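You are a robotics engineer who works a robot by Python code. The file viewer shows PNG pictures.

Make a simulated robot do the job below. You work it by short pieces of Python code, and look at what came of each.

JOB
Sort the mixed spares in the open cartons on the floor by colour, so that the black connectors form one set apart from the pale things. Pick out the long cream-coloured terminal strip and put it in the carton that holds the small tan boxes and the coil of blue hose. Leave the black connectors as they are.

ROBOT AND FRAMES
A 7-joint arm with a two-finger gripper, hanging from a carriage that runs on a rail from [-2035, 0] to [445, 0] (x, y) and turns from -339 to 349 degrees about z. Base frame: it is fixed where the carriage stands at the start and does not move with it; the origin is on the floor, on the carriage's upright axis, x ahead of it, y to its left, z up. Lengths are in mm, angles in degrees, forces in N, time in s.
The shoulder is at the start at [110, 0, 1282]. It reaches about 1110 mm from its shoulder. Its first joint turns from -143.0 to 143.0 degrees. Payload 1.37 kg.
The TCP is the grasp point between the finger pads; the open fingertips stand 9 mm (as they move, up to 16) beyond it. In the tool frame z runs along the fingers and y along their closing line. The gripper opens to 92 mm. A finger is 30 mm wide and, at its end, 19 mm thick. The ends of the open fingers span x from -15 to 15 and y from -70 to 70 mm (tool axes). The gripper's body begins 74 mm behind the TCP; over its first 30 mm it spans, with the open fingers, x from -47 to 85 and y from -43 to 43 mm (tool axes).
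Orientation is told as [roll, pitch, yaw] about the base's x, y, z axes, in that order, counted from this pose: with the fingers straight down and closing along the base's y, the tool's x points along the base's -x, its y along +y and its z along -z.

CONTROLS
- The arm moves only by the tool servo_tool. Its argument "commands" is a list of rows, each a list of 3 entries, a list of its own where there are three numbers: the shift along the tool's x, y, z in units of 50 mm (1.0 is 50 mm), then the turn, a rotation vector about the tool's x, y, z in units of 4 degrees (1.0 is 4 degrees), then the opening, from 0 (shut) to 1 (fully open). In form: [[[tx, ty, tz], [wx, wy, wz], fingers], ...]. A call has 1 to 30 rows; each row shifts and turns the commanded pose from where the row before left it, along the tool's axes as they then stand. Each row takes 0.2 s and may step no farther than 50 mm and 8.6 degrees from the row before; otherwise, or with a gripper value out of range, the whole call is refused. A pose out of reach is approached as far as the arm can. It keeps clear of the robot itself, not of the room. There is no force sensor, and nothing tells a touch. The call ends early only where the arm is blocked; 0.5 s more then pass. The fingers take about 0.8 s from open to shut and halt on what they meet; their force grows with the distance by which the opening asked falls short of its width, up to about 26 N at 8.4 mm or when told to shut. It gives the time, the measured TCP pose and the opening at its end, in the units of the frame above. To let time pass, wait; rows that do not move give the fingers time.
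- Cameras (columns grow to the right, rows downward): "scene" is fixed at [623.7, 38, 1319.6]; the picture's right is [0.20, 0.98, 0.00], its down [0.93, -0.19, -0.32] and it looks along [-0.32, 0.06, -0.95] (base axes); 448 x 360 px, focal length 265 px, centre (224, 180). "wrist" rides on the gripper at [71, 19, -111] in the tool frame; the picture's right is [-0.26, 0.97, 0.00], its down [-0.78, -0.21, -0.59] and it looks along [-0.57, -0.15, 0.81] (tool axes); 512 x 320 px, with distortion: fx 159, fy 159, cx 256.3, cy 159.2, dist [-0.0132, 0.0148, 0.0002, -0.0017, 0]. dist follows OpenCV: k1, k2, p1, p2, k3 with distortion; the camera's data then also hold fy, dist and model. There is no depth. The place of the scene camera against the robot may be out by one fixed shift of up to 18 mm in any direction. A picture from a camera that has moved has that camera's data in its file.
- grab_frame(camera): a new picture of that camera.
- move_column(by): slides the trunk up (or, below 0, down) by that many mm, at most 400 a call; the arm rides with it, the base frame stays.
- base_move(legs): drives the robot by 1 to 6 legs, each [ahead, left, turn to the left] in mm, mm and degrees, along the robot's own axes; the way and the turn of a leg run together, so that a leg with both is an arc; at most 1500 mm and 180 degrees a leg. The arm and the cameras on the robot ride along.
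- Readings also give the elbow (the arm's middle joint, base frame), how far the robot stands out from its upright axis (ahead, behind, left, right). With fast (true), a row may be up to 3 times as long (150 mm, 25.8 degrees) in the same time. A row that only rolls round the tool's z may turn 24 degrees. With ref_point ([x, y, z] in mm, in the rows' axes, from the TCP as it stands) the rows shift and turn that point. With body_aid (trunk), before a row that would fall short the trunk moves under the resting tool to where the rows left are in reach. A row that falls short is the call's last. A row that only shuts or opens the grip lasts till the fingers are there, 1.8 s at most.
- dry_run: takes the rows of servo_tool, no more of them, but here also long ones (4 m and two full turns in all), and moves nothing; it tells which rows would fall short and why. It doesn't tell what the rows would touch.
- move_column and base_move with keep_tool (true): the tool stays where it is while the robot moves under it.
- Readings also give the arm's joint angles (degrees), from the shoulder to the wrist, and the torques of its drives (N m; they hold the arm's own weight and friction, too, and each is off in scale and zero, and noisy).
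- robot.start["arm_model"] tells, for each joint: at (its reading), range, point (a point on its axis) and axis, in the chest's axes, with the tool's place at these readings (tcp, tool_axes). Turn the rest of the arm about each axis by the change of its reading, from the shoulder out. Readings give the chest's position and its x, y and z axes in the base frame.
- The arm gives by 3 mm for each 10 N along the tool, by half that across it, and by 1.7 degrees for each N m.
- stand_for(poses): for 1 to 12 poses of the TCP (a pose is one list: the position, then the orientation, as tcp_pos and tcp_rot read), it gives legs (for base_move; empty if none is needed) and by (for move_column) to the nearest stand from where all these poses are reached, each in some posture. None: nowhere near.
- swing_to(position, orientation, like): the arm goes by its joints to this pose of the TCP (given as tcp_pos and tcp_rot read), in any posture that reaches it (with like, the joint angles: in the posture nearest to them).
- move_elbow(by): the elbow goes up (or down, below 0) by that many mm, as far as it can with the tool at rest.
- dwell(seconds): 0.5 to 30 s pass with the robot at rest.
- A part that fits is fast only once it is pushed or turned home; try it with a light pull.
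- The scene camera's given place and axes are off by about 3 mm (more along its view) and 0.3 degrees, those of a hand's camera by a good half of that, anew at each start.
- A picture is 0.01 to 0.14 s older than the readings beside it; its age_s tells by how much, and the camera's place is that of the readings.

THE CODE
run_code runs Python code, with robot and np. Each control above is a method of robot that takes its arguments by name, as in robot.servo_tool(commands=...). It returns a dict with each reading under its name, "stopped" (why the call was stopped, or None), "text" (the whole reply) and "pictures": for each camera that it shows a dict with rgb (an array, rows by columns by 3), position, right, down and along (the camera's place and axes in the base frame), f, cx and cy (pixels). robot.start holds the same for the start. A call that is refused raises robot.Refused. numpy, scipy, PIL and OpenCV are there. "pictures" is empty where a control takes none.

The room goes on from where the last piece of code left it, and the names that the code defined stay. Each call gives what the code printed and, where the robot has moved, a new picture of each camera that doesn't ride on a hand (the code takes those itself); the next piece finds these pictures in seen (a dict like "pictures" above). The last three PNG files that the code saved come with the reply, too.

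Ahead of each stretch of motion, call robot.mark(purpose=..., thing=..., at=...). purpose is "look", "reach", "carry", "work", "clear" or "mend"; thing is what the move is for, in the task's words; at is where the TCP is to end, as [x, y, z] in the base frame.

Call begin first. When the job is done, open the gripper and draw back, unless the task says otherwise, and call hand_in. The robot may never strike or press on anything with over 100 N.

Request:
begin()

```text
The code runs in /workdir/runs/start0.
time_s: 0.0
tcp_pos: [398.2, 415.1, 583.0]
tcp_rot: [0.0, -0.1, 0.0]
grip_width: 91.9
joint angles: [-11.3, 33.0, -36.1, -15.9, 17.1, -10.1, 68.4]
joint torques: [-0.37, 14.75, 1.17, 2.61, 0.14, 0.05, 0.1]
elbow: [359.8, 322.3, 1038.9]
trunk travel left (down, up): [-114.0, 467.0]
robot x, y, heading: [-2.5, 1.7, 0.2]
stands out: [456.0, 140.0, 486.0, 100.0]
chest position: [-0.1, -0.6, 1196.8]
chest axes: [[1.0, 0.0, 0.0], [0.0, 1.0, 0.0], [0.0, 0.0, 1.0]]
at 0 s; pictures: scene
```

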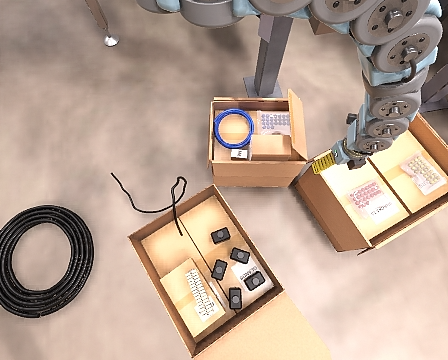

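```python
import cv2, json
from PIL import Image
s=robot.start
for k,v in s.items():
    if k!='pictures': print(k, v)
p=s['pictures']['scene']
print({k:v for k,v in p.items() if k!='rgb'})
im=p['rgb']
Image.fromarray(im).resize((448*3,360*3),Image.BICUBIC).save('s0.png')
Image.fromarray(im[180:360,120:320]).resize((200*6,180*6),Image.BICUBIC).save('s1.png')
w=robot.grab_frame(camera='wrist')
pw=w['pictures']['wrist']
print({k:v for k,v in pw.items() if k!='rgb'})
Image.fromarray(pw['rgb']).resize((1024,640),Image.BICUBIC).save('w0.png')
```

```text
stopped None
text time_s: 0.0
tcp_pos: [398.2, 415.1, 583.0]
tcp_rot: [0.0, -0.1, 0.0]
grip_width: 91.9
joint angles: [-11.3, 33.0, -36.1, -15.9, 17.1, -10.1, 68.4]
joint torques: [-0.37, 14.75, 1.17, 2.61, 0.14, 0.05, 0.1]
elbow: [359.8, 322.3, 1038.9]
trunk travel left (down, up): [-114.0, 467.0]
robot x, y, heading: [-2.5, 1.7, 0.2]
stands out: [456.0, 140.0, 486.0, 100.0]
chest position: [-0.1, -0.6, 1196.8]
chest axes: [[1.0, 0.0, 0.0], [0.0, 1.0, 0.0], [0.0, 0.0, 1.0]]
time_s 0.0
tcp_pos [398.2, 415.1, 583.0]
tcp_rot [0.0, -0.1, 0.0]
grip_width 91.9
joint angles [-11.3, 33.0, -36.1, -15.9, 17.1, -10.1, 68.4]
joint torques [-0.37, 14.75, 1.17, 2.61, 0.14, 0.05, 0.1]
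elbow [359.8, 322.3, 1038.9]
trunk travel left (down, up) [-114.0, 467.0]
robot x, y, heading [-2.5, 1.7, 0.2]
stands out [456.0, 140.0, 486.0, 100.0]
chest position [-0.1, -0.6, 1196.8]
chest axes [[1.0, 0.0, 0.0], [0.0, 1.0, 0.0], [0.0, 0.0, 1.0]]
arm_model {'at': [-11.26, 32.98, -36.09, -15.92, 17.07, -10.06, 68.38], 'range': [[-141.0, 141.0], [-24.0, 37.0], [-36.0, 36.0], [-17.0, 37.0], [-164.0, 164.0], [-39.0, 39.0], [-172.0, 172.0]], 'point': [[110.0, 0.0, 85.0], [207.5, 19.4, -85.0], [319.0, 82.6, -65.8], [361.3, 321.5, -158.4], [373.9, 353.4, -217.4], [398.3, 414.7, -401.2], [398.3, 414.7, -461.2]], 'axis': [[0.0, 0.0, -1.0], [0.5859, -2.9422, 0.0], [0.3045, 0.0606, -1.9758], [3.9286, -0.4653, 0.5911], [0.1854, 0.4672, -0.8645], [2.7889, -1.1054, 0.0007], [0.0001, -0.0003, -1.0]], 'slides': [False, False, False, False, False, False, False], 'tcp': [398.3, 414.6, -614.2], 'tool_axes': [[-1.0, 0.0001, -0.0001], [0.0001, 1.0, -0.0003], [0.0001, -0.0003, -1.0]]}
{'position': array([ 623.7,   38. , 1319.6]), 'right': array([0.1961, 0.9806, 0.    ]), 'down': array([ 0.9284, -0.1856, -0.3218]), 'along': array([-0.3155,  0.0631, -0.9468]), 'f': 265.3, 'cx': 224.0, 'cy': 180.0, 'age_s': 0.082}
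{'position': array([327.4, 433.5, 693.5]), 'right': array([2.629e-01, 9.649e-01, 9.000e-04]), 'down': array([ 0.7797, -0.2131,  0.5889]), 'along': array([ 0.5683, -0.1541, -0.8083]), 'f': 159.0, 'cx': 256.3, 'cy': 159.2, 'fy': 159.0, 'dist': array([-0.0132,  0.0148,  0.0002, -0.0017,  0.    ]), 'model': 'radial', 'age_s': 0.034}
at 0 s; pictures: s0.png, s1.png, w0.png
```

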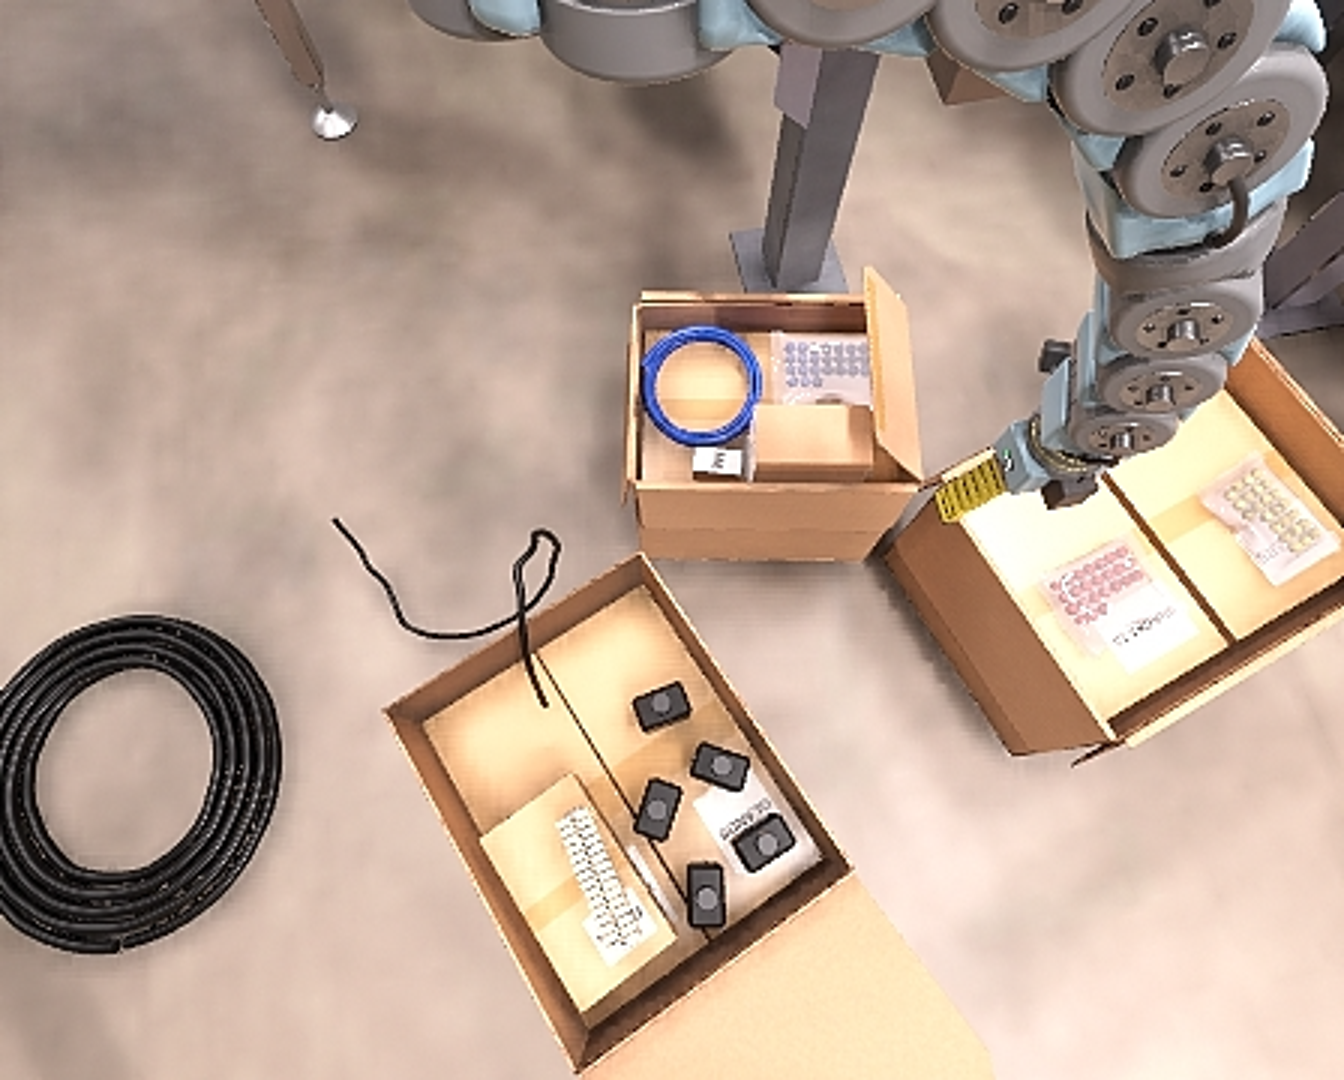

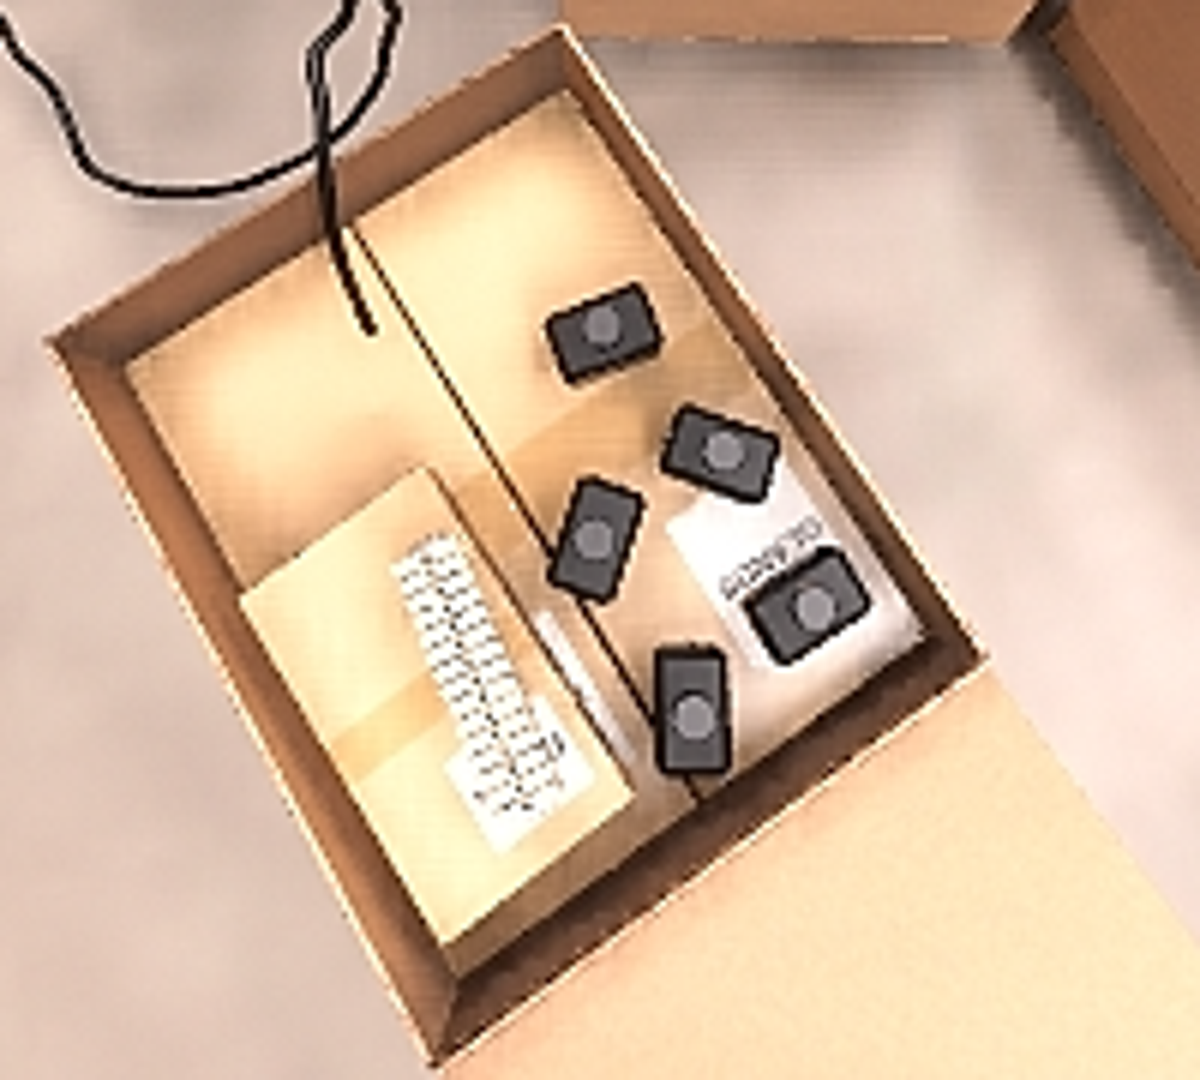

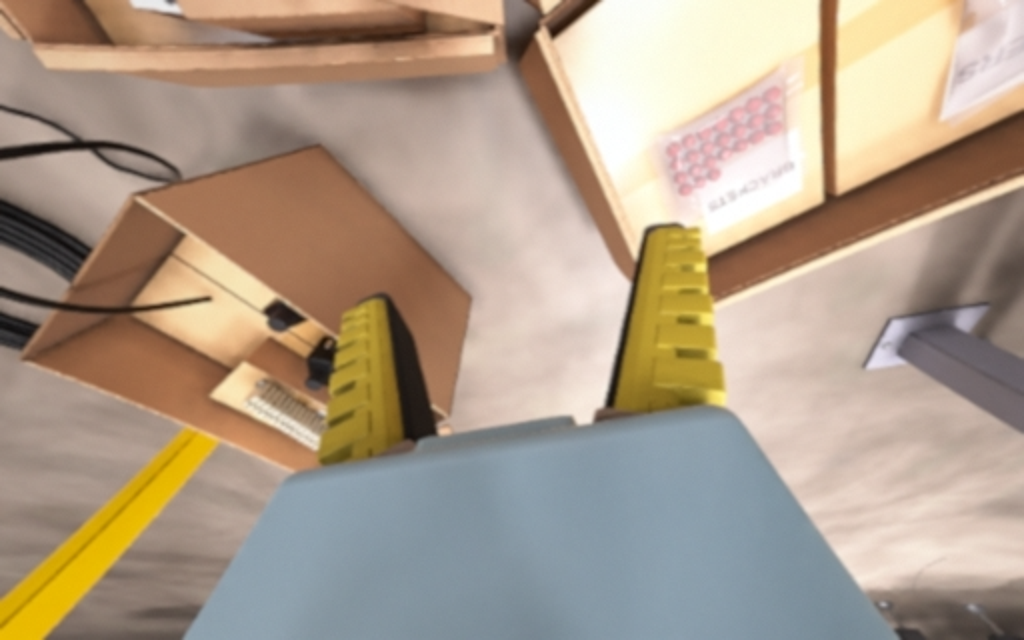

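```python
from scipy.spatial.transform import Rotation as Rot
def ray(p,u,v):
    if 'dist' in p:
        K=np.array([[p['f'],0,p['cx']],[0,p['fy'],p['cy']],[0,0,1.]])
        x,y=cv2.undistortPoints(np.array([[[u,v]]],float),K,np.array(p['dist'],float))[0,0]
    else:
        x=(u-p['cx'])/p['f']; y=(v-p['cy'])/p['f']
    d=x*np.array(p['right'])+y*np.array(p['down'])+np.array(p['along'])
    return np.array(p['position'],float), d/np.linalg.norm(d)
def atz(p,u,v,z):
    o,d=ray(p,u,v); return o+d*(z-o[2])/d[2]
def tri(*obs):
    A=np.zeros((3,3));b=np.zeros(3);rs=[]
    for p,u,v in obs:
        o,d=ray(p,u,v);M=np.eye(3)-np.outer(d,d);A+=M;b+=M@o;rs.append((o,M))
    X=np.linalg.solve(A,b)
    return X.round(1),[round(float(np.linalg.norm(M@(X-o))),1) for o,M in rs]
def proj(p,X):
    X=np.atleast_2d(np.array(X,float))-np.array(p['position'])
    c=np.stack([X@np.array(p['right']),X@np.array(p['down']),X@np.array(p['along'])],1)
    if 'dist' in p:
        K=np.array([[p['f'],0,p['cx']],[0,p['fy'],p['cy']],[0,0,1.]])
        return cv2.projectPoints(c,np.zeros(3),np.zeros(3),K,np.array(p['dist'],float))[0][:,0]
    return np.stack([p['cx']+p['f']*c[:,0]/c[:,2],p['cy']+p['f']*c[:,1]/c[:,2]],1)
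def crop(p,x0,y0,x1,y1,k,name,grid=10):
    im=cv2.resize(p['rgb'][y0:y1,x0:x1],None,fx=k,fy=k,interpolation=cv2.INTER_CUBIC).copy()
    if grid:
        for x in range((x0//grid+1)*grid,x1,grid):
            X=int((x-x0+.5)*k);cv2.line(im,(X,0),(X,8),(0,0,255),1);cv2.putText(im,str(x),(X-12,20),0,.4,(0,0,255),1)
        for y in range((y0//grid+1)*grid,y1,grid):
            Y=int((y-y0+.5)*k);cv2.line(im,(0,Y),(8,Y),(0,0,255),1);cv2.putText(im,str(y),(10,Y+4),0,.4,(0,0,255),1)
    Image.fromarray(im).save(name)
S0=p;W0=pw
print('B rim',tri((S0,213.5,183.7),(W0,67.3,97.7)))
print('A rim',tri((S0,127.5,236.5),(W0,10.7,178.7)))
print('C rim',tri((S0,284.3,289),(W0,224,209)))
print('B bottom',atz(W0,160,72.7,0),'C bottom',atz(W0,235.5,149.5,0))
print('inner box corner',tri((S0,190,257.5),(W0,122,180.5)),tri((S0,159.5,279.3),(W0,104.5,197.5)))
print('cable end',tri((S0,181.7,235),(W0,105,149.5)))
crop(S0,195,75,320,200,8,'a.png')
crop(W0,80,140,200,250,9,'b.png')
crop(W0,0,0,270,100,5,'c.png')
```

```text
B rim (array([315.6,  59.9, 371.7]), [1.1, 1.1])
A rim (array([ 447. , -274.5,  365.9]), [1.0, 1.0])
C rim (array([719.5, 220.4, 372.7]), [2.0, 2.0])
B bottom [318.09572709  51.79153296   0.        ] C bottom [726.87190083 213.97502284   0.        ]
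inner box corner (array([557.2, -74. , 321.2]), [0.1, 0.1]) (array([ 609.1, -190.9,  321.4]), [0.0, 0.0])
cable end (array([464. , -98.5, 267.5]), [0.5, 0.5])
at 0 s; pictures: a.png, b.png, c.png
```

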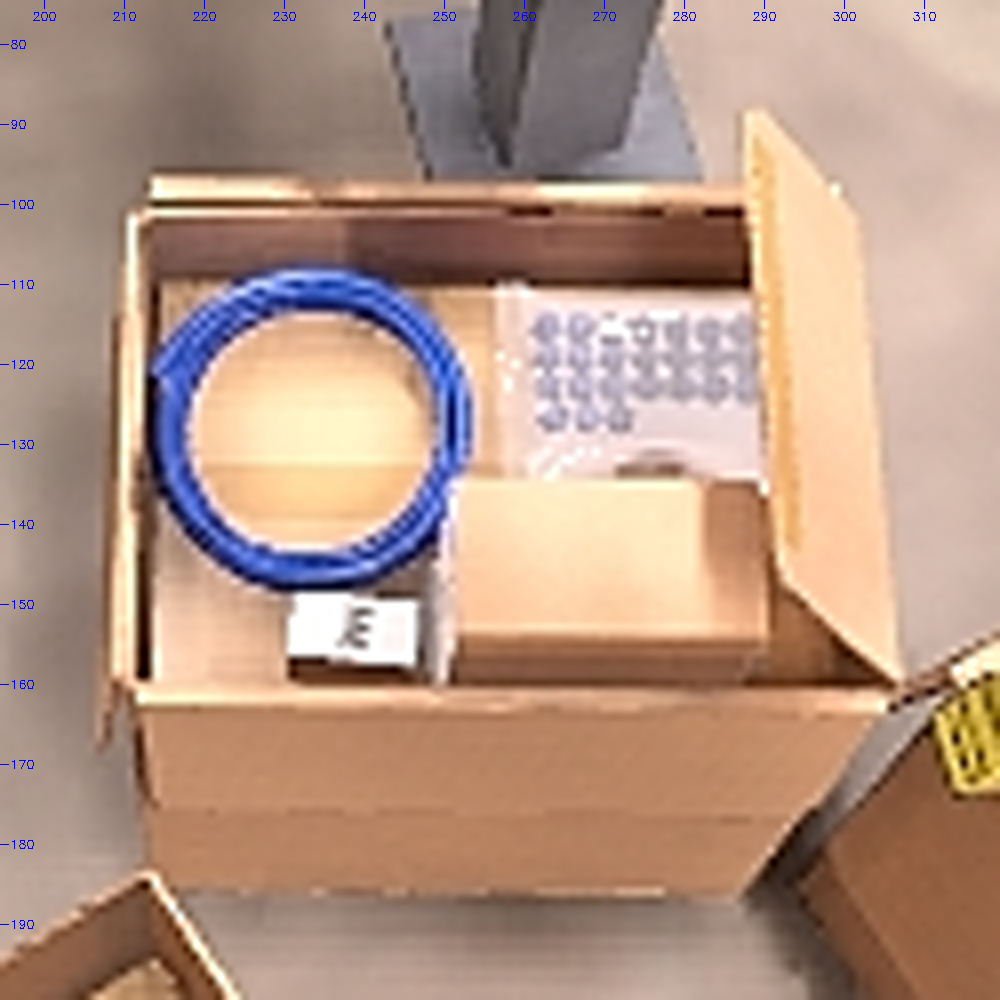

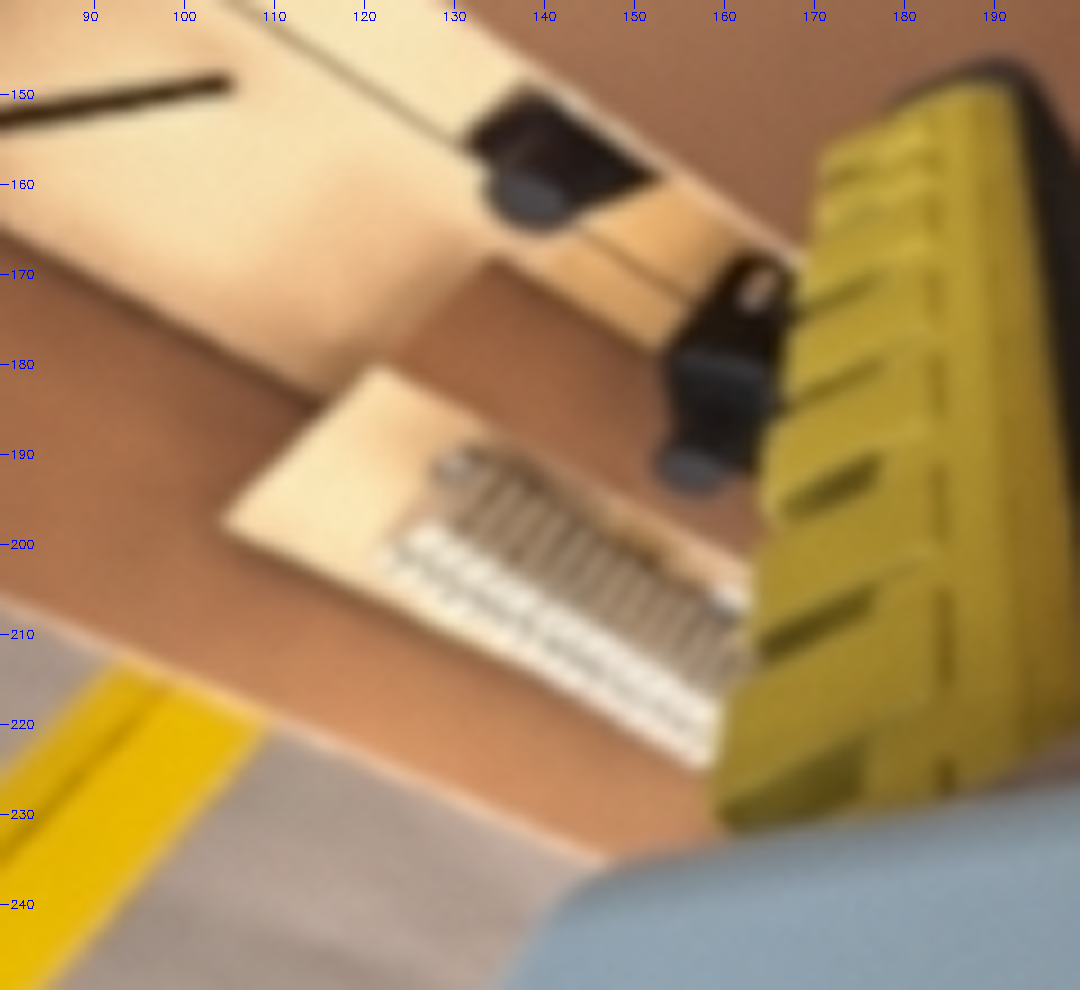

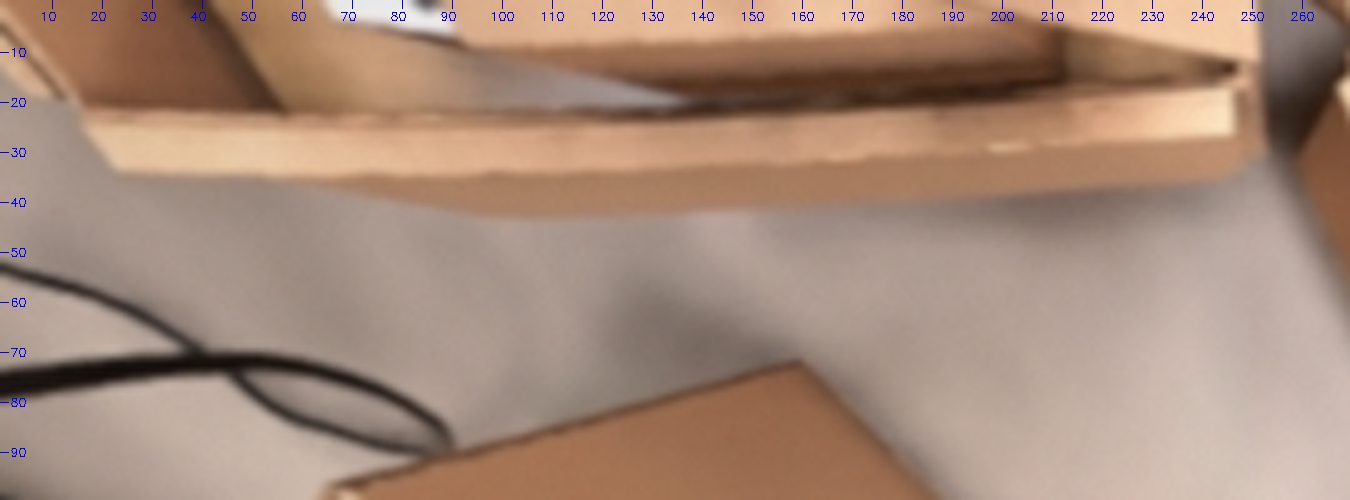

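```python
print('T front-left rim',tri((S0,211.5,160.5),(W0,17,22)))
print('T front-right rim',tri((S0,305.5,160.5),(W0,247,15)))
print('T bottoms',atz(S0,213,186,0),atz(S0,287.5,186.5,0), atz(W0,100,43,0),atz(W0,250,34,0))
print('tan box front right top',tri((S0,290,154),(W0,211,5)))
print('tan box front left top',tri((S0,251.5,154),(W0,93,9)))
print('white box fl',tri((S0,230.5,156.5),(W0,66,4)))
for z in (321,340,355):
    print(z,[atz(S0,u,v,z).round() for u,v in [(185,274),(195,269),(213.5,311),(203,317)]])
for z in (321,):
    print('box',[atz(S0,u,v,z).round() for u,v in [(190,257.5),(159.5,279.3),(194,337),(225.5,312.5)]])
print('D rim',atz(S0,192,357.5,370))
crop(S0,165,250,235,335,13,'a.png')
```

```text
T front-left rim (array([209.8,  70.3, 344.4]), [1.1, 1.1])
T front-right rim (array([289.1, 429.5, 363.9]), [0.4, 0.4])
T bottoms [205.12189805  63.23406782   0.        ] [283.92289239 443.35615466   0.        ] [188.36127678 -90.96699362   0.        ] [296.05809242 420.90117978   0.        ]
tan box front right top (array([258.8, 378.4, 367.2]), [7.3, 7.3])
tan box front left top (array([232.5, 224.4, 387.3]), [2.0, 2.0])
white box fl (array([202.1, 149.8, 329.4]), [1.9, 1.9])
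321 [array([ 609., -100.,  321.]), array([600., -63., 321.]), array([746., -23., 321.]), array([757., -61., 321.])]
340 [array([609., -98., 340.]), array([600., -61., 340.]), array([743., -22., 340.]), array([754., -59., 340.])]
355 [array([610., -95., 355.]), array([600., -59., 355.]), array([742., -21., 355.]), array([752., -58., 355.])]
box [array([557., -74., 321.]), array([ 609., -191.,  321.]), array([ 810., -100.,  321.]), array([758.,  16., 321.])]
D rim [ 854.13063722 -108.55785424  370.        ]
at 0 s; pictures: a.png
```

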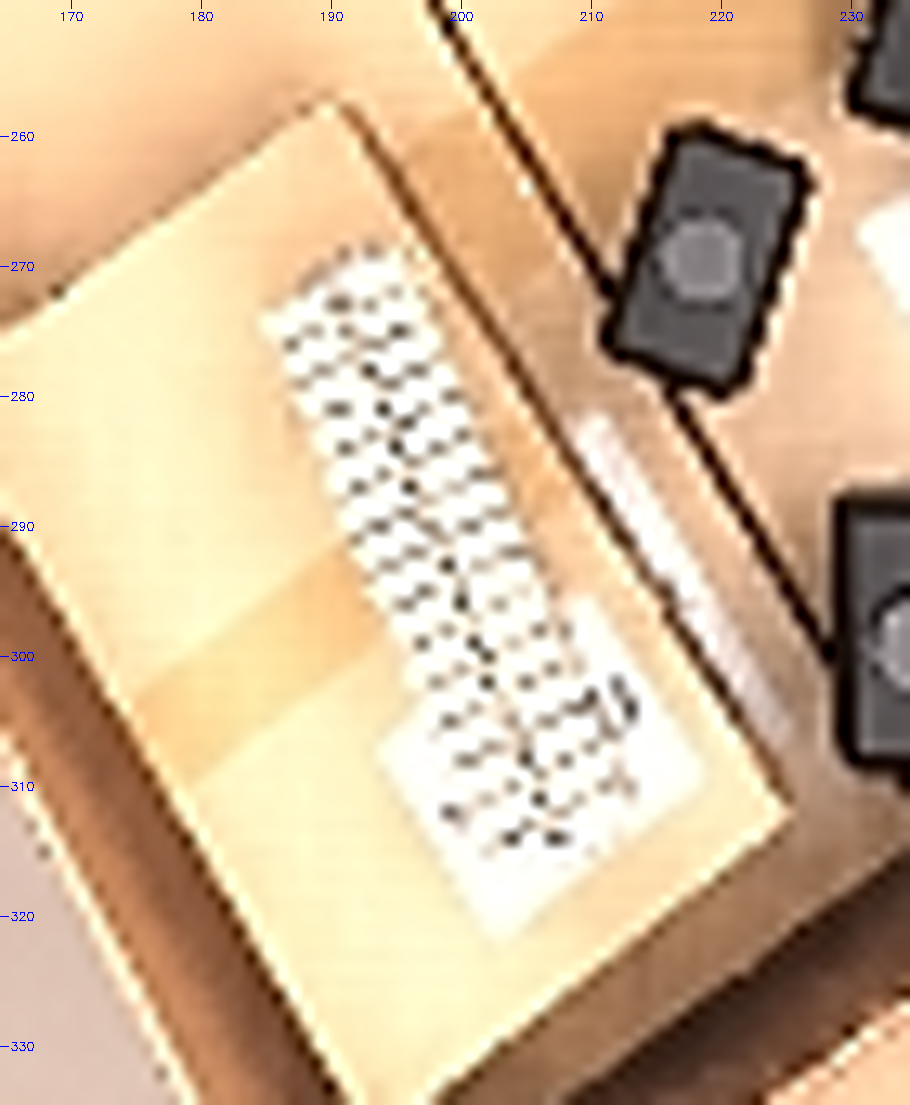

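```python
def z_at_xy(p,u,v,xy):
    o,d=ray(p,u,v); t=((np.array(xy)-o[:2])@d[:2])/(d[:2]@d[:2]); return (o+t*d).round()
print('src floor',z_at_xy(S0,214.3,195,[320,57]), tri((S0,141,240.5),(W0,66,155)), tri((S0,190,257.5),(W0,122,180.5)))
print('strip top',tri((S0,195.5,269),(W0,126.5,198)),tri((S0,185,274),(W0,122,203)))
for z in (345,355,365):
    print('rim',z,[atz(S0,u,v,z).round() for u,v in [(211.5,160.5),(305.5,160.5),(211.5,101),(300,100)]])
for z in (250,270,290,310):
    print('floor',z,[atz(S0,u,v,z).round() for u,v in [(214.5,110),(288,110.5),(213.5,160)]])
for P in ([[677,-59,335,0,0,15]],[[677,-59,335,0,0,15],[677,-59,480,0,0,15],[110,320,480,0,0,78],[110,320,300,0,0,78]],[[677,-59,335,0,0,15],[677,-59,480,0,0,15],[110,320,480,0,0,-102],[110,320,300,0,0,-102]]):
    try: print(robot.stand_for(poses=P))
    except robot.Refused as e: print('ref',e)
```

```text
src floor [320.  57. 235.] (array([ 453.2, -261. ,  249. ]), [3.0, 3.0]) (array([557.2, -74. , 321.2]), [0.1, 0.1])
strip top (array([599.2, -57.8, 362.9]), [2.0, 2.0]) (array([612.3, -92.9, 362.3]), [2.9, 2.9])
rim 345 [array([209.,  70., 345.]), array([282., 437., 345.]), array([-65., 121., 345.]), array([  5., 497., 345.])]
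rim 355 [array([213.,  70., 355.]), array([286., 433., 355.]), array([-58., 120., 355.]), array([ 12., 492., 355.])]
rim 365 [array([217.,  70., 365.]), array([289., 429., 365.]), array([-51., 119., 365.]), array([ 18., 487., 365.])]
floor 250 [array([-81., 134., 250.]), array([-11., 470., 250.]), array([168.,  82., 250.])]
floor 270 [array([-67., 132., 270.]), array([  1., 462., 270.]), array([176.,  82., 270.])]
floor 290 [array([-54., 130., 290.]), array([ 13., 454., 290.]), array([185.,  81., 290.])]
floor 310 [array([-41., 128., 310.]), array([ 25., 446., 310.]), array([193.,  80., 310.])]
{'stopped': None, 'text': 'legs: [[225.1, 0.0, 0.0]]\nby: -100.0', 'legs': [[225.1, 0.0, 0.0]], 'by': -100.0, 'pictures': {}}
{'stopped': None, 'text': 'legs: [[150.1, 0.0, 0.0]]\nby: -100.0', 'legs': [[150.1, 0.0, 0.0]], 'by': -100.0, 'pictures': {}}
{'stopped': None, 'text': 'legs: [[150.1, 0.0, 0.0]]\nby: -100.0', 'legs': [[150.1, 0.0, 0.0]], 'by': -100.0, 'pictures': {}}
at 0 s; pictures: scene
```

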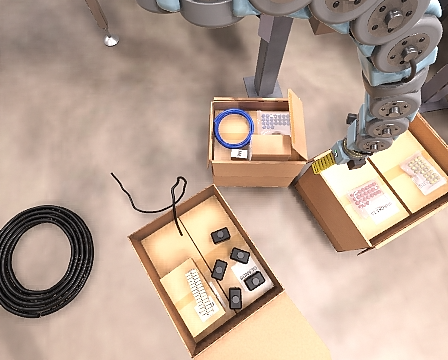

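```python
FL=np.array([213,70,355.]);FR=np.array([286,433,355.])
eu=(FR-FL)/np.linalg.norm(FR-FL); ev=np.array([-eu[1],eu[0],0])  # ev: toward back
def loc(X): return np.array([(X-FL)@eu,(X-FL)@ev,X[2]]).round()
def at_v(p,u,v,vv):
    o,d=ray(p,u,v); t=(vv-(o-FL)@ev)/(d@ev); return o+t*d
print(eu,ev,np.degrees(np.arctan2(eu[1],eu[0])))
X=at_v(S0,292,146.5,3);print('flap front',X,loc(X))
X=at_v(S0,288,88,275);print('flap back',X,loc(X))
for z in (290,305):
    print('coil',z,[loc(atz(S0,u,v,z)) for u,v in [(233.3,128),(253.5,127),(233,108),(233,148.5),(213,128)]])
    print('bag',z,[loc(atz(S0,u,v,z)) for u,v in [(257,110),(257,134),(288,111)]])
for z in (330,350,370):
    print('tan',z,[loc(atz(S0,u,v,z)) for u,v in [(251.5,134.5),(290,134.5),(290,154),(251.5,154)]])
print('right carton', tri((S0,370,246.5),(W0,318,140)), tri((S0,311,160),(W0,271,15)))
```

```text
[0.19715478 0.98037238 0.        ] [-0.98037238  0.19715478  0.        ] 78.6293728669953
flap front [266.89352113 353.20754224 474.23307088] [288.   3. 474.]
flap back [  3.04848563 420.83773669 441.21318995] [303. 275. 441.]
coil 290 [array([ 90., 182., 290.]), array([179., 187., 290.]), array([ 89., 284., 290.]), array([ 88.,  83., 290.]), array([  1., 182., 290.])]
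bag 290 [array([197., 274., 290.]), array([193., 153., 290.]), array([337., 269., 290.])]
coil 305 [array([ 89., 174., 305.]), array([177., 179., 305.]), array([ 89., 274., 305.]), array([ 87.,  76., 305.]), array([  1., 173., 305.])]
bag 305 [array([195., 264., 305.]), array([191., 145., 305.]), array([332., 259., 305.])]
tan 330 [array([164., 129., 330.]), array([325., 129., 330.]), array([318.,  40., 330.]), array([161.,  39., 330.])]
tan 350 [array([162., 118., 350.]), array([320., 118., 350.]), array([313.,  30., 350.]), array([159.,  30., 350.])]
tan 370 [array([159., 107., 370.]), array([314., 107., 370.]), array([307.,  21., 370.]), array([157.,  21., 370.])]
right carton (array([639.6, 587.7, 245.8]), [29.6, 29.6]) (array([291.8, 462.2, 348.9]), [7.7, 7.7])
at 0 s; pictures: none, as the robot has not moved
```

```python
R0=np.diag([-1.,1,-1])
def Rm(rpy): return Rot.from_euler('xyz',rpy,degrees=True).as_matrix()@R0
def rows_for(P0,rpy0,wps,g0,step=40,astep=6.5,ease=True):
    # wps: list of (pos,rpy,grip); smooth path through corner-rounded polyline
    from scipy.spatial.transform import Slerp
    Ps=[np.array(P0,float)]+[np.array(w[0],float) for w in wps]
    Rs=Rot.from_matrix([Rm(rpy0)]+[Rm(w[1]) for w in wps]); G=[g0]+[w[2] for w in wps]
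    L=[0]
    for i in range(1,len(Ps)):
        L.append(L[-1]+max(np.linalg.norm(Ps[i]-Ps[i-1])/step,np.degrees((Rs[i]*Rs[i-1].inv()).magnitude())/astep,1e-3))
    L=np.array(L); n=int(np.ceil(L[-1]))+(2 if ease else 0)
    w=np.ones(n)
    if ease and n>=3: w[0]=.5;w[-1]=.35;
    if ease and n>=5: w[-2]=.75;w[1]=.85
    ts=np.minimum(np.cumsum(w)/w.sum()*L[-1],L[-1]); sl=Slerp(L,Rs)
    Pp=Ps[0];Rp=Rm(rpy0);rows=[]
    for t in ts:
        P=np.array([np.interp(t,L,[q[k] for q in Ps]) for k in range(3)]);R=sl([t]).as_matrix()[0]
        rows.append([(Rp.T@(P-Pp)/50).tolist(),(np.degrees(Rot.from_matrix(Rp.T@R).as_rotvec())/4).tolist(),float(np.interp(t,L,G))])
        Pp,Rp=P,R
    return rows
def show(r):
    print({k:r[k] for k in ('stopped','time_s','tcp_pos','tcp_rot','grip_width','joint angles','elbow','trunk travel left (down, up)') if k in r})
cur=robot.start
print(robot.stand_for(poses=[[665,-62,345,0,-20,15],[665,-62,480,0,-20,15],[60,355,318,0,-20,79],[45,285,480,0,-20,79]])['text'])
hover=[630,-72,545]
rows=rows_for(cur['tcp_pos'],cur['tcp_rot'],[(hover,[0,-20,15],0.85)],1.0)
print(len(rows));print(robot.dry_run(commands=rows)['text'])
rows2=rows_for(cur['tcp_pos'],cur['tcp_rot'],[(hover,[0,-20,15],0.85),([665,-62,445],[0,-20,15],0.85)],1.0)
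print(len(rows2));print(robot.dry_run(commands=rows2)['text'])
```

```text
legs: [[75.1, 0.0, 0.0]]
by: -100.0
16
would fall short: row 1, 2, 3, 4, 5, 6, 7, 8, 9, 10, 11, 12, 13, 14, 15, 16 (row 1: joint 3, 4 at its end (1 is at the shoulder); short by 10.0 mm and 0.0 degrees; another posture of the arm reaches the last pose; with body_aid the robot looks for a place from which the rows are in reach)
19
would fall short: row 1, 2, 3, 4, 5, 6, 7, 8, 9, 10, 11, 12, 13, 14, 15 (row 1: joint 3, 4 at its end (1 is at the shoulder); short by 9.0 mm and 0.0 degrees; another posture of the arm reaches the last pose; with body_aid the robot looks for a place from which the rows are in reach)
at 0 s; pictures: scene
```

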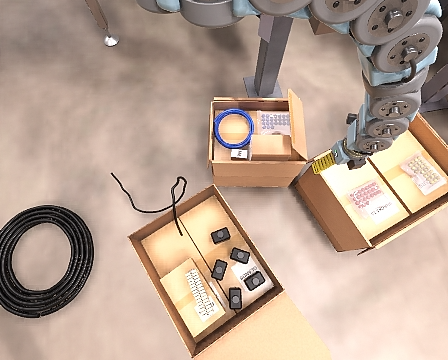

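```python
from scipy.optimize import least_squares
AM=robot.start['arm_model']
q0=np.array(AM['at']);lim=np.array(AM['range']);PT=np.array(AM['point']);AX=np.array(AM['axis'])
def fk(q,chest=(0,0,1196.8),pts=False):
    R=np.eye(3);t=np.zeros(3);out=[]
    for i in range(7):
        out.append(R@PT[i]+t+chest)
        Ri=Rot.from_rotvec(AX[i]*np.radians(q[i]-q0[i])).as_matrix()
        t=t+R@(PT[i]-Ri@PT[i]);R=R@Ri
    P=R@np.array(AM['tcp'])+t+chest; RR=R@np.array(AM['tool_axes']).T
    return (P,RR,np.array(out)) if pts else (P,RR)
gain=np.linalg.norm(AX,axis=1); mid=lim.mean(1); half=(lim[:,1]-lim[:,0])/2
def ik(P,rpy,chest,qi,w=1.0,ref=None):
    Rt=Rm(rpy)
    def f(q):
        p,R=fk(q,chest)
        reg=w*((q-mid)/half)**3 if ref is None else w*(q-ref)*gain/60
        return np.r_[p-P,200*Rot.from_matrix(R@Rt.T).as_rotvec(),reg]
    r=least_squares(f,np.clip(qi,lim[:,0]+.01,lim[:,1]-.01),bounds=(lim[:,0],lim[:,1]))
    return r.x,np.linalg.norm(r.fun[:6])
print(fk(np.zeros(7),pts=True)[2].round())
rng=np.random.default_rng(0)
for bx in (0,100,180):
  for nm,P,rpy in (('hover',[640,-70,445],[0,-20,15]),('grasp',[665,-62,345],[0,-20,15]),('over',[45,285,480],[0,-20,79]),('place',[60,355,318],[0,-20,79])):
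    sol=[]
    for k in range(8):
        q,e=ik(np.array(P),rpy,(bx,0,1096.8),mid+half*rng.uniform(-.7,.7,7))
        if e<2 and not any(np.abs(q-s_).max()<5 for s_ in sol): sol.append(q)
    print(bx,nm,[s_.round().tolist() for s_ in sol])
```

```text
[[ 110.    0. 1282.]
 [ 209.   -0. 1112.]
 [ 209.   40.  989.]
 [ 104.   40.  751.]
 [ 104.   40.  683.]
 [  69.   40.  491.]
 [  69.   40.  431.]]
0 hover [[93.0, 14.0, -34.0, -10.0, 110.0, 10.0, -171.0], [-11.0, 11.0, 17.0, 13.0, 36.0, -24.0, -26.0], [-45.0, 15.0, 28.0, -2.0, -117.0, 15.0, 126.0], [43.0, 9.0, -17.0, 15.0, -16.0, -25.0, -44.0]]
0 grasp [[34.0, 13.0, -10.0, 7.0, -4.0, -17.0, -36.0], [-3.0, 15.0, 10.0, 4.0, 30.0, -16.0, -42.0], [-9.0, 21.0, 10.0, -8.0, -120.0, 7.0, 101.0], [55.0, 13.0, -18.0, -2.0, 151.0, 9.0, 157.0], [38.0, 22.0, -12.0, -13.0, 127.0, -1.0, -159.0]]
0 over [[118.0, -19.0, 21.0, 18.0, 46.0, -13.0, 152.0], [-65.0, -6.0, -20.0, 25.0, -30.0, -21.0, -25.0], [-34.0, -12.0, -21.0, 20.0, 153.0, 11.0, 127.0], [100.0, -20.0, 12.0, 16.0, -136.0, 9.0, -24.0]]
0 place [[83.0, -9.0, 5.0, -2.0, 133.0, -8.0, 64.0], [-129.0, 21.0, 16.0, -17.0, -18.0, 7.0, 41.0], [3.0, -7.0, -17.0, 8.0, -50.0, -5.0, -47.0], [-53.0, -0.0, -14.0, 14.0, -30.0, -13.0, -10.0]]
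100 hover [[51.0, 3.0, -18.0, 20.0, -19.0, -26.0, -61.0], [-9.0, 5.0, 18.0, 18.0, 40.0, -24.0, -18.0], [101.0, -9.0, -25.0, 11.0, 127.0, 13.0, 93.0], [123.0, 8.0, -31.0, -16.0, 66.0, 13.0, -158.0], [-37.0, 3.0, 24.0, 11.0, -121.0, 16.0, 162.0]]
100 grasp [[-8.0, 8.0, 13.0, 11.0, 35.0, -18.0, -31.0], [42.0, 6.0, -11.0, 13.0, -6.0, -20.0, -49.0], [98.0, -1.0, -21.0, 2.0, 119.0, 9.0, 128.0]]
100 over [[94.0, -19.0, 16.0, 13.0, -109.0, 10.0, -41.0], [102.0, -18.0, 23.0, 14.0, 74.0, -13.0, 140.0], [-28.0, -16.0, -25.0, 20.0, -28.0, -7.0, -67.0], [-94.0, -2.0, -14.0, 21.0, 146.0, 21.0, -160.0], [-30.0, -16.0, -22.0, 17.0, 138.0, 4.0, 137.0]]
100 place [[23.0, -8.0, -9.0, 0.0, -6.0, 6.0, -103.0], [-66.0, 1.0, -17.0, 11.0, -50.0, -13.0, 21.0]]
180 hover [[-5.0, 1.0, 18.0, 21.0, 41.0, -23.0, -15.0], [59.0, -2.0, -18.0, 22.0, -16.0, -26.0, -76.0], [-6.0, 1.0, 14.0, 18.0, -144.0, 19.0, 159.0]]
180 grasp [[-130.0, -7.0, 14.0, -6.0, 163.0, -12.0, -44.0], [107.0, -6.0, -17.0, 8.0, 140.0, 9.0, 88.0], [-7.0, 4.0, 13.0, 14.0, 36.0, -18.0, -27.0], [-80.0, 5.0, 23.0, -7.0, -57.0, 11.0, 110.0]]
180 over [[-98.0, -0.0, -24.0, 21.0, -56.0, -23.0, 24.0], [-39.0, -15.0, -29.0, 15.0, -105.0, -6.0, 17.0], [-16.0, -19.0, -20.0, 16.0, -28.0, -1.0, -70.0], [89.0, -17.0, 18.0, 9.0, -89.0, 12.0, -58.0], [73.0, -2.0, 19.0, -16.0, -55.0, 21.0, -131.0]]
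180 place [[-33.0, 1.0, -20.0, -2.0, 50.0, 11.0, -98.0], [-77.0, 4.0, -19.0, 8.0, -64.0, -14.0, 47.0]]
at 0 s; pictures: none, as the robot has not moved
```

```python
hover=np.array([650,-66,545.])
qh,e=ik(hover,[0,-20,15],(0,0,1196.8),np.array([43,9,-17,15,-16,-25,-44.]));print(qh.round(),e)
for ref in (q0,):
    qn,e=ik(hover,[0,-20,15],(0,0,1196.8),qh,w=2,ref=ref);print(qn.round(),e)
for t in np.linspace(0,1,9):
    P,R,pts=fk(q0+(qh-q0)*t,pts=True);print(P.round(),Rot.from_matrix(R@R0).as_euler('xyz',degrees=True).round(),pts[3].round())
```

```text
[ 42.   9. -16.  15. -15. -25. -42.] 0.0010604217713713197
[  5.  12.   7.  15.  21. -25. -28.] 0.07338680693311672
[398. 415. 583.] [-0. -0. -0.] [ 361.  322. 1038.]
[422. 457. 579.] [9. 4. 7.] [ 403.  284. 1007.]
[477. 477. 586.] [18.  2. 13.] [433. 239. 972.]
[553. 462. 594.] [24. -4. 15.] [450. 191. 936.]
[633. 407. 596.] [ 25. -11.  15.] [452. 143. 898.]
[696. 313. 590.] [ 23. -18.  14.] [441.  99. 862.]
[726. 191. 576.] [ 17. -22.  13.] [417.  61. 829.]
[711.  58. 559.] [  9. -23.  14.] [382.  34. 800.]
[650. -66. 545.] [ -0. -20.  15.] [341.  20. 778.]
at 0 s; pictures: none, as the robot has not moved
```

```python
def dev(qa,qb,chest=(0,0,1196.8)):
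    Ps=np.array([fk(qa+(qb-qa)*t,chest)[0] for t in np.linspace(0,1,21)])
    d=Ps[-1]-Ps[0];d/=np.linalg.norm(d);r=Ps-Ps[0]
    return np.linalg.norm(r-np.outer(r@d,d),axis=1).max().round(),np.linalg.norm(np.diff(Ps,axis=0),axis=1).sum().round(),Ps[:,2].min().round()
qq=qh.copy()
for j3 in (-34,-30,-25,-20,-15,-10,-5,0,5):
    def f(q):
        p,R=fk(q);return np.r_[p-hover,200*Rot.from_matrix(R@Rm([0,-20,15]).T).as_rotvec(),5*(q[2]-j3)]
    r=least_squares(f,qh,bounds=(lim[:,0],lim[:,1]));print(j3,r.x.round(),round(np.linalg.norm(r.fun),1),dev(q0,r.x))
```

```text
-34 [102.   4. -34.  -4. -78. -16. -18.] 0.0 (np.float64(70.0), np.float64(575.0), np.float64(501.0))
-30 [ 75.   4. -30.   8. -47. -20. -47.] 0.0 (np.float64(166.0), np.float64(686.0), np.float64(545.0))
-25 [ 60.   7. -25.  12. -32. -22. -47.] 0.0 (np.float64(196.0), np.float64(746.0), np.float64(545.0))
-20 [ 49.   9. -20.  14. -22. -24. -44.] 0.0 (np.float64(212.0), np.float64(783.0), np.float64(545.0))
-15 [ 40.  10. -15.  15. -13. -25. -41.] 0.0 (np.float64(221.0), np.float64(808.0), np.float64(545.0))
-10 [ 31.  10. -10.  15.  -5. -26. -38.] 0.0 (np.float64(226.0), np.float64(826.0), np.float64(545.0))
-5 [ 23.  11.  -5.  16.   3. -26. -34.] 0.0 (np.float64(229.0), np.float64(838.0), np.float64(544.0))
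0 [ 16.  11.  -0.  16.  10. -26. -31.] 0.0 (np.float64(230.0), np.float64(847.0), np.float64(540.0))
5 [  8.  12.   5.  15.  18. -26. -29.] 0.0 (np.float64(228.0), np.float64(851.0), np.float64(533.0))
at 0 s; pictures: none, as the robot has not moved
```

```python
def f(q):
    p,R=fk(q);return np.r_[p-hover,200*Rot.from_matrix(R@Rm([0,-20,15]).T).as_rotvec(),5*(q[2]+27)]
ql=least_squares(f,qh,bounds=(lim[:,0],lim[:,1])).x;print(ql.round(),dev(q0,ql))
robot.mark(purpose='reach',thing='cream-coloured terminal strip',at=hover.tolist())
cur=robot.swing_to(position=hover.tolist(),orientation=[0,-20,15],like=ql.tolist());show(cur)
W1=robot.grab_frame(camera='wrist')['pictures']['wrist']
crop(W1,0,0,512,320,2.5,'a.png',grid=20)
```

```text
[ 65.   6. -27.  11. -37. -22. -48.] (np.float64(187.0), np.float64(726.0), np.float64(545.0))
{'stopped': None, 'time_s': 7.4, 'tcp_pos': [650.1, -66.9, 545.2], 'tcp_rot': [0.1, -20.0, 15.1], 'grip_width': 91.8, 'joint angles': [49.9, 1.8, -29.9, 18.6, -43.3, -25.2, -54.1], 'elbow': [384.0, 34.4, 831.1], 'trunk travel left (down, up)': [-114.0, 467.0]}
at 7 s; pictures: scene, a.png
```

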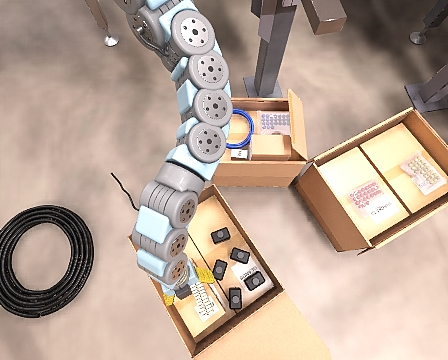

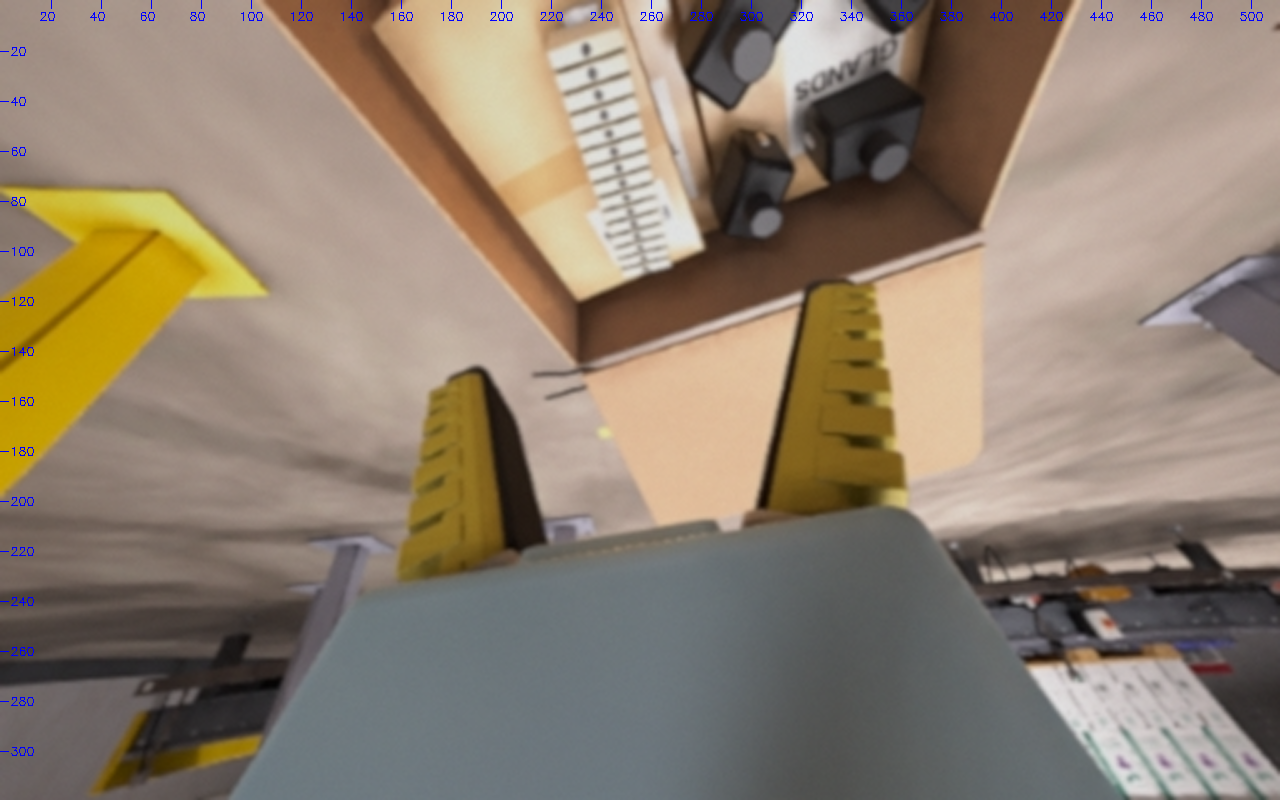

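```python
S1=seen['scene']
crop(W1,195,0,305,130,8,'a.png')
robot.mark(purpose='reach',thing='cream-coloured terminal strip',at=[650,-67,445])
cur=robot.move_column(by=-100);show(cur)
W2=robot.grab_frame(camera='wrist')['pictures']['wrist']
crop(W2,0,0,512,320,2.5,'b.png',grid=20)
crop(W2,195,10,315,170,7,'c.png')
```

```text
{'stopped': None, 'time_s': 9.1, 'tcp_pos': [651.0, -66.0, 444.4], 'tcp_rot': [0.1, -20.0, 15.1], 'grip_width': 91.8, 'joint angles': [51.0, 1.6, -30.6, 18.5, -44.8, -25.0, -54.6], 'elbow': [380.6, 35.1, 734.5], 'trunk travel left (down, up)': [-14.0, 567.0]}
at 9 s; pictures: scene, a.png, b.png, c.png
```

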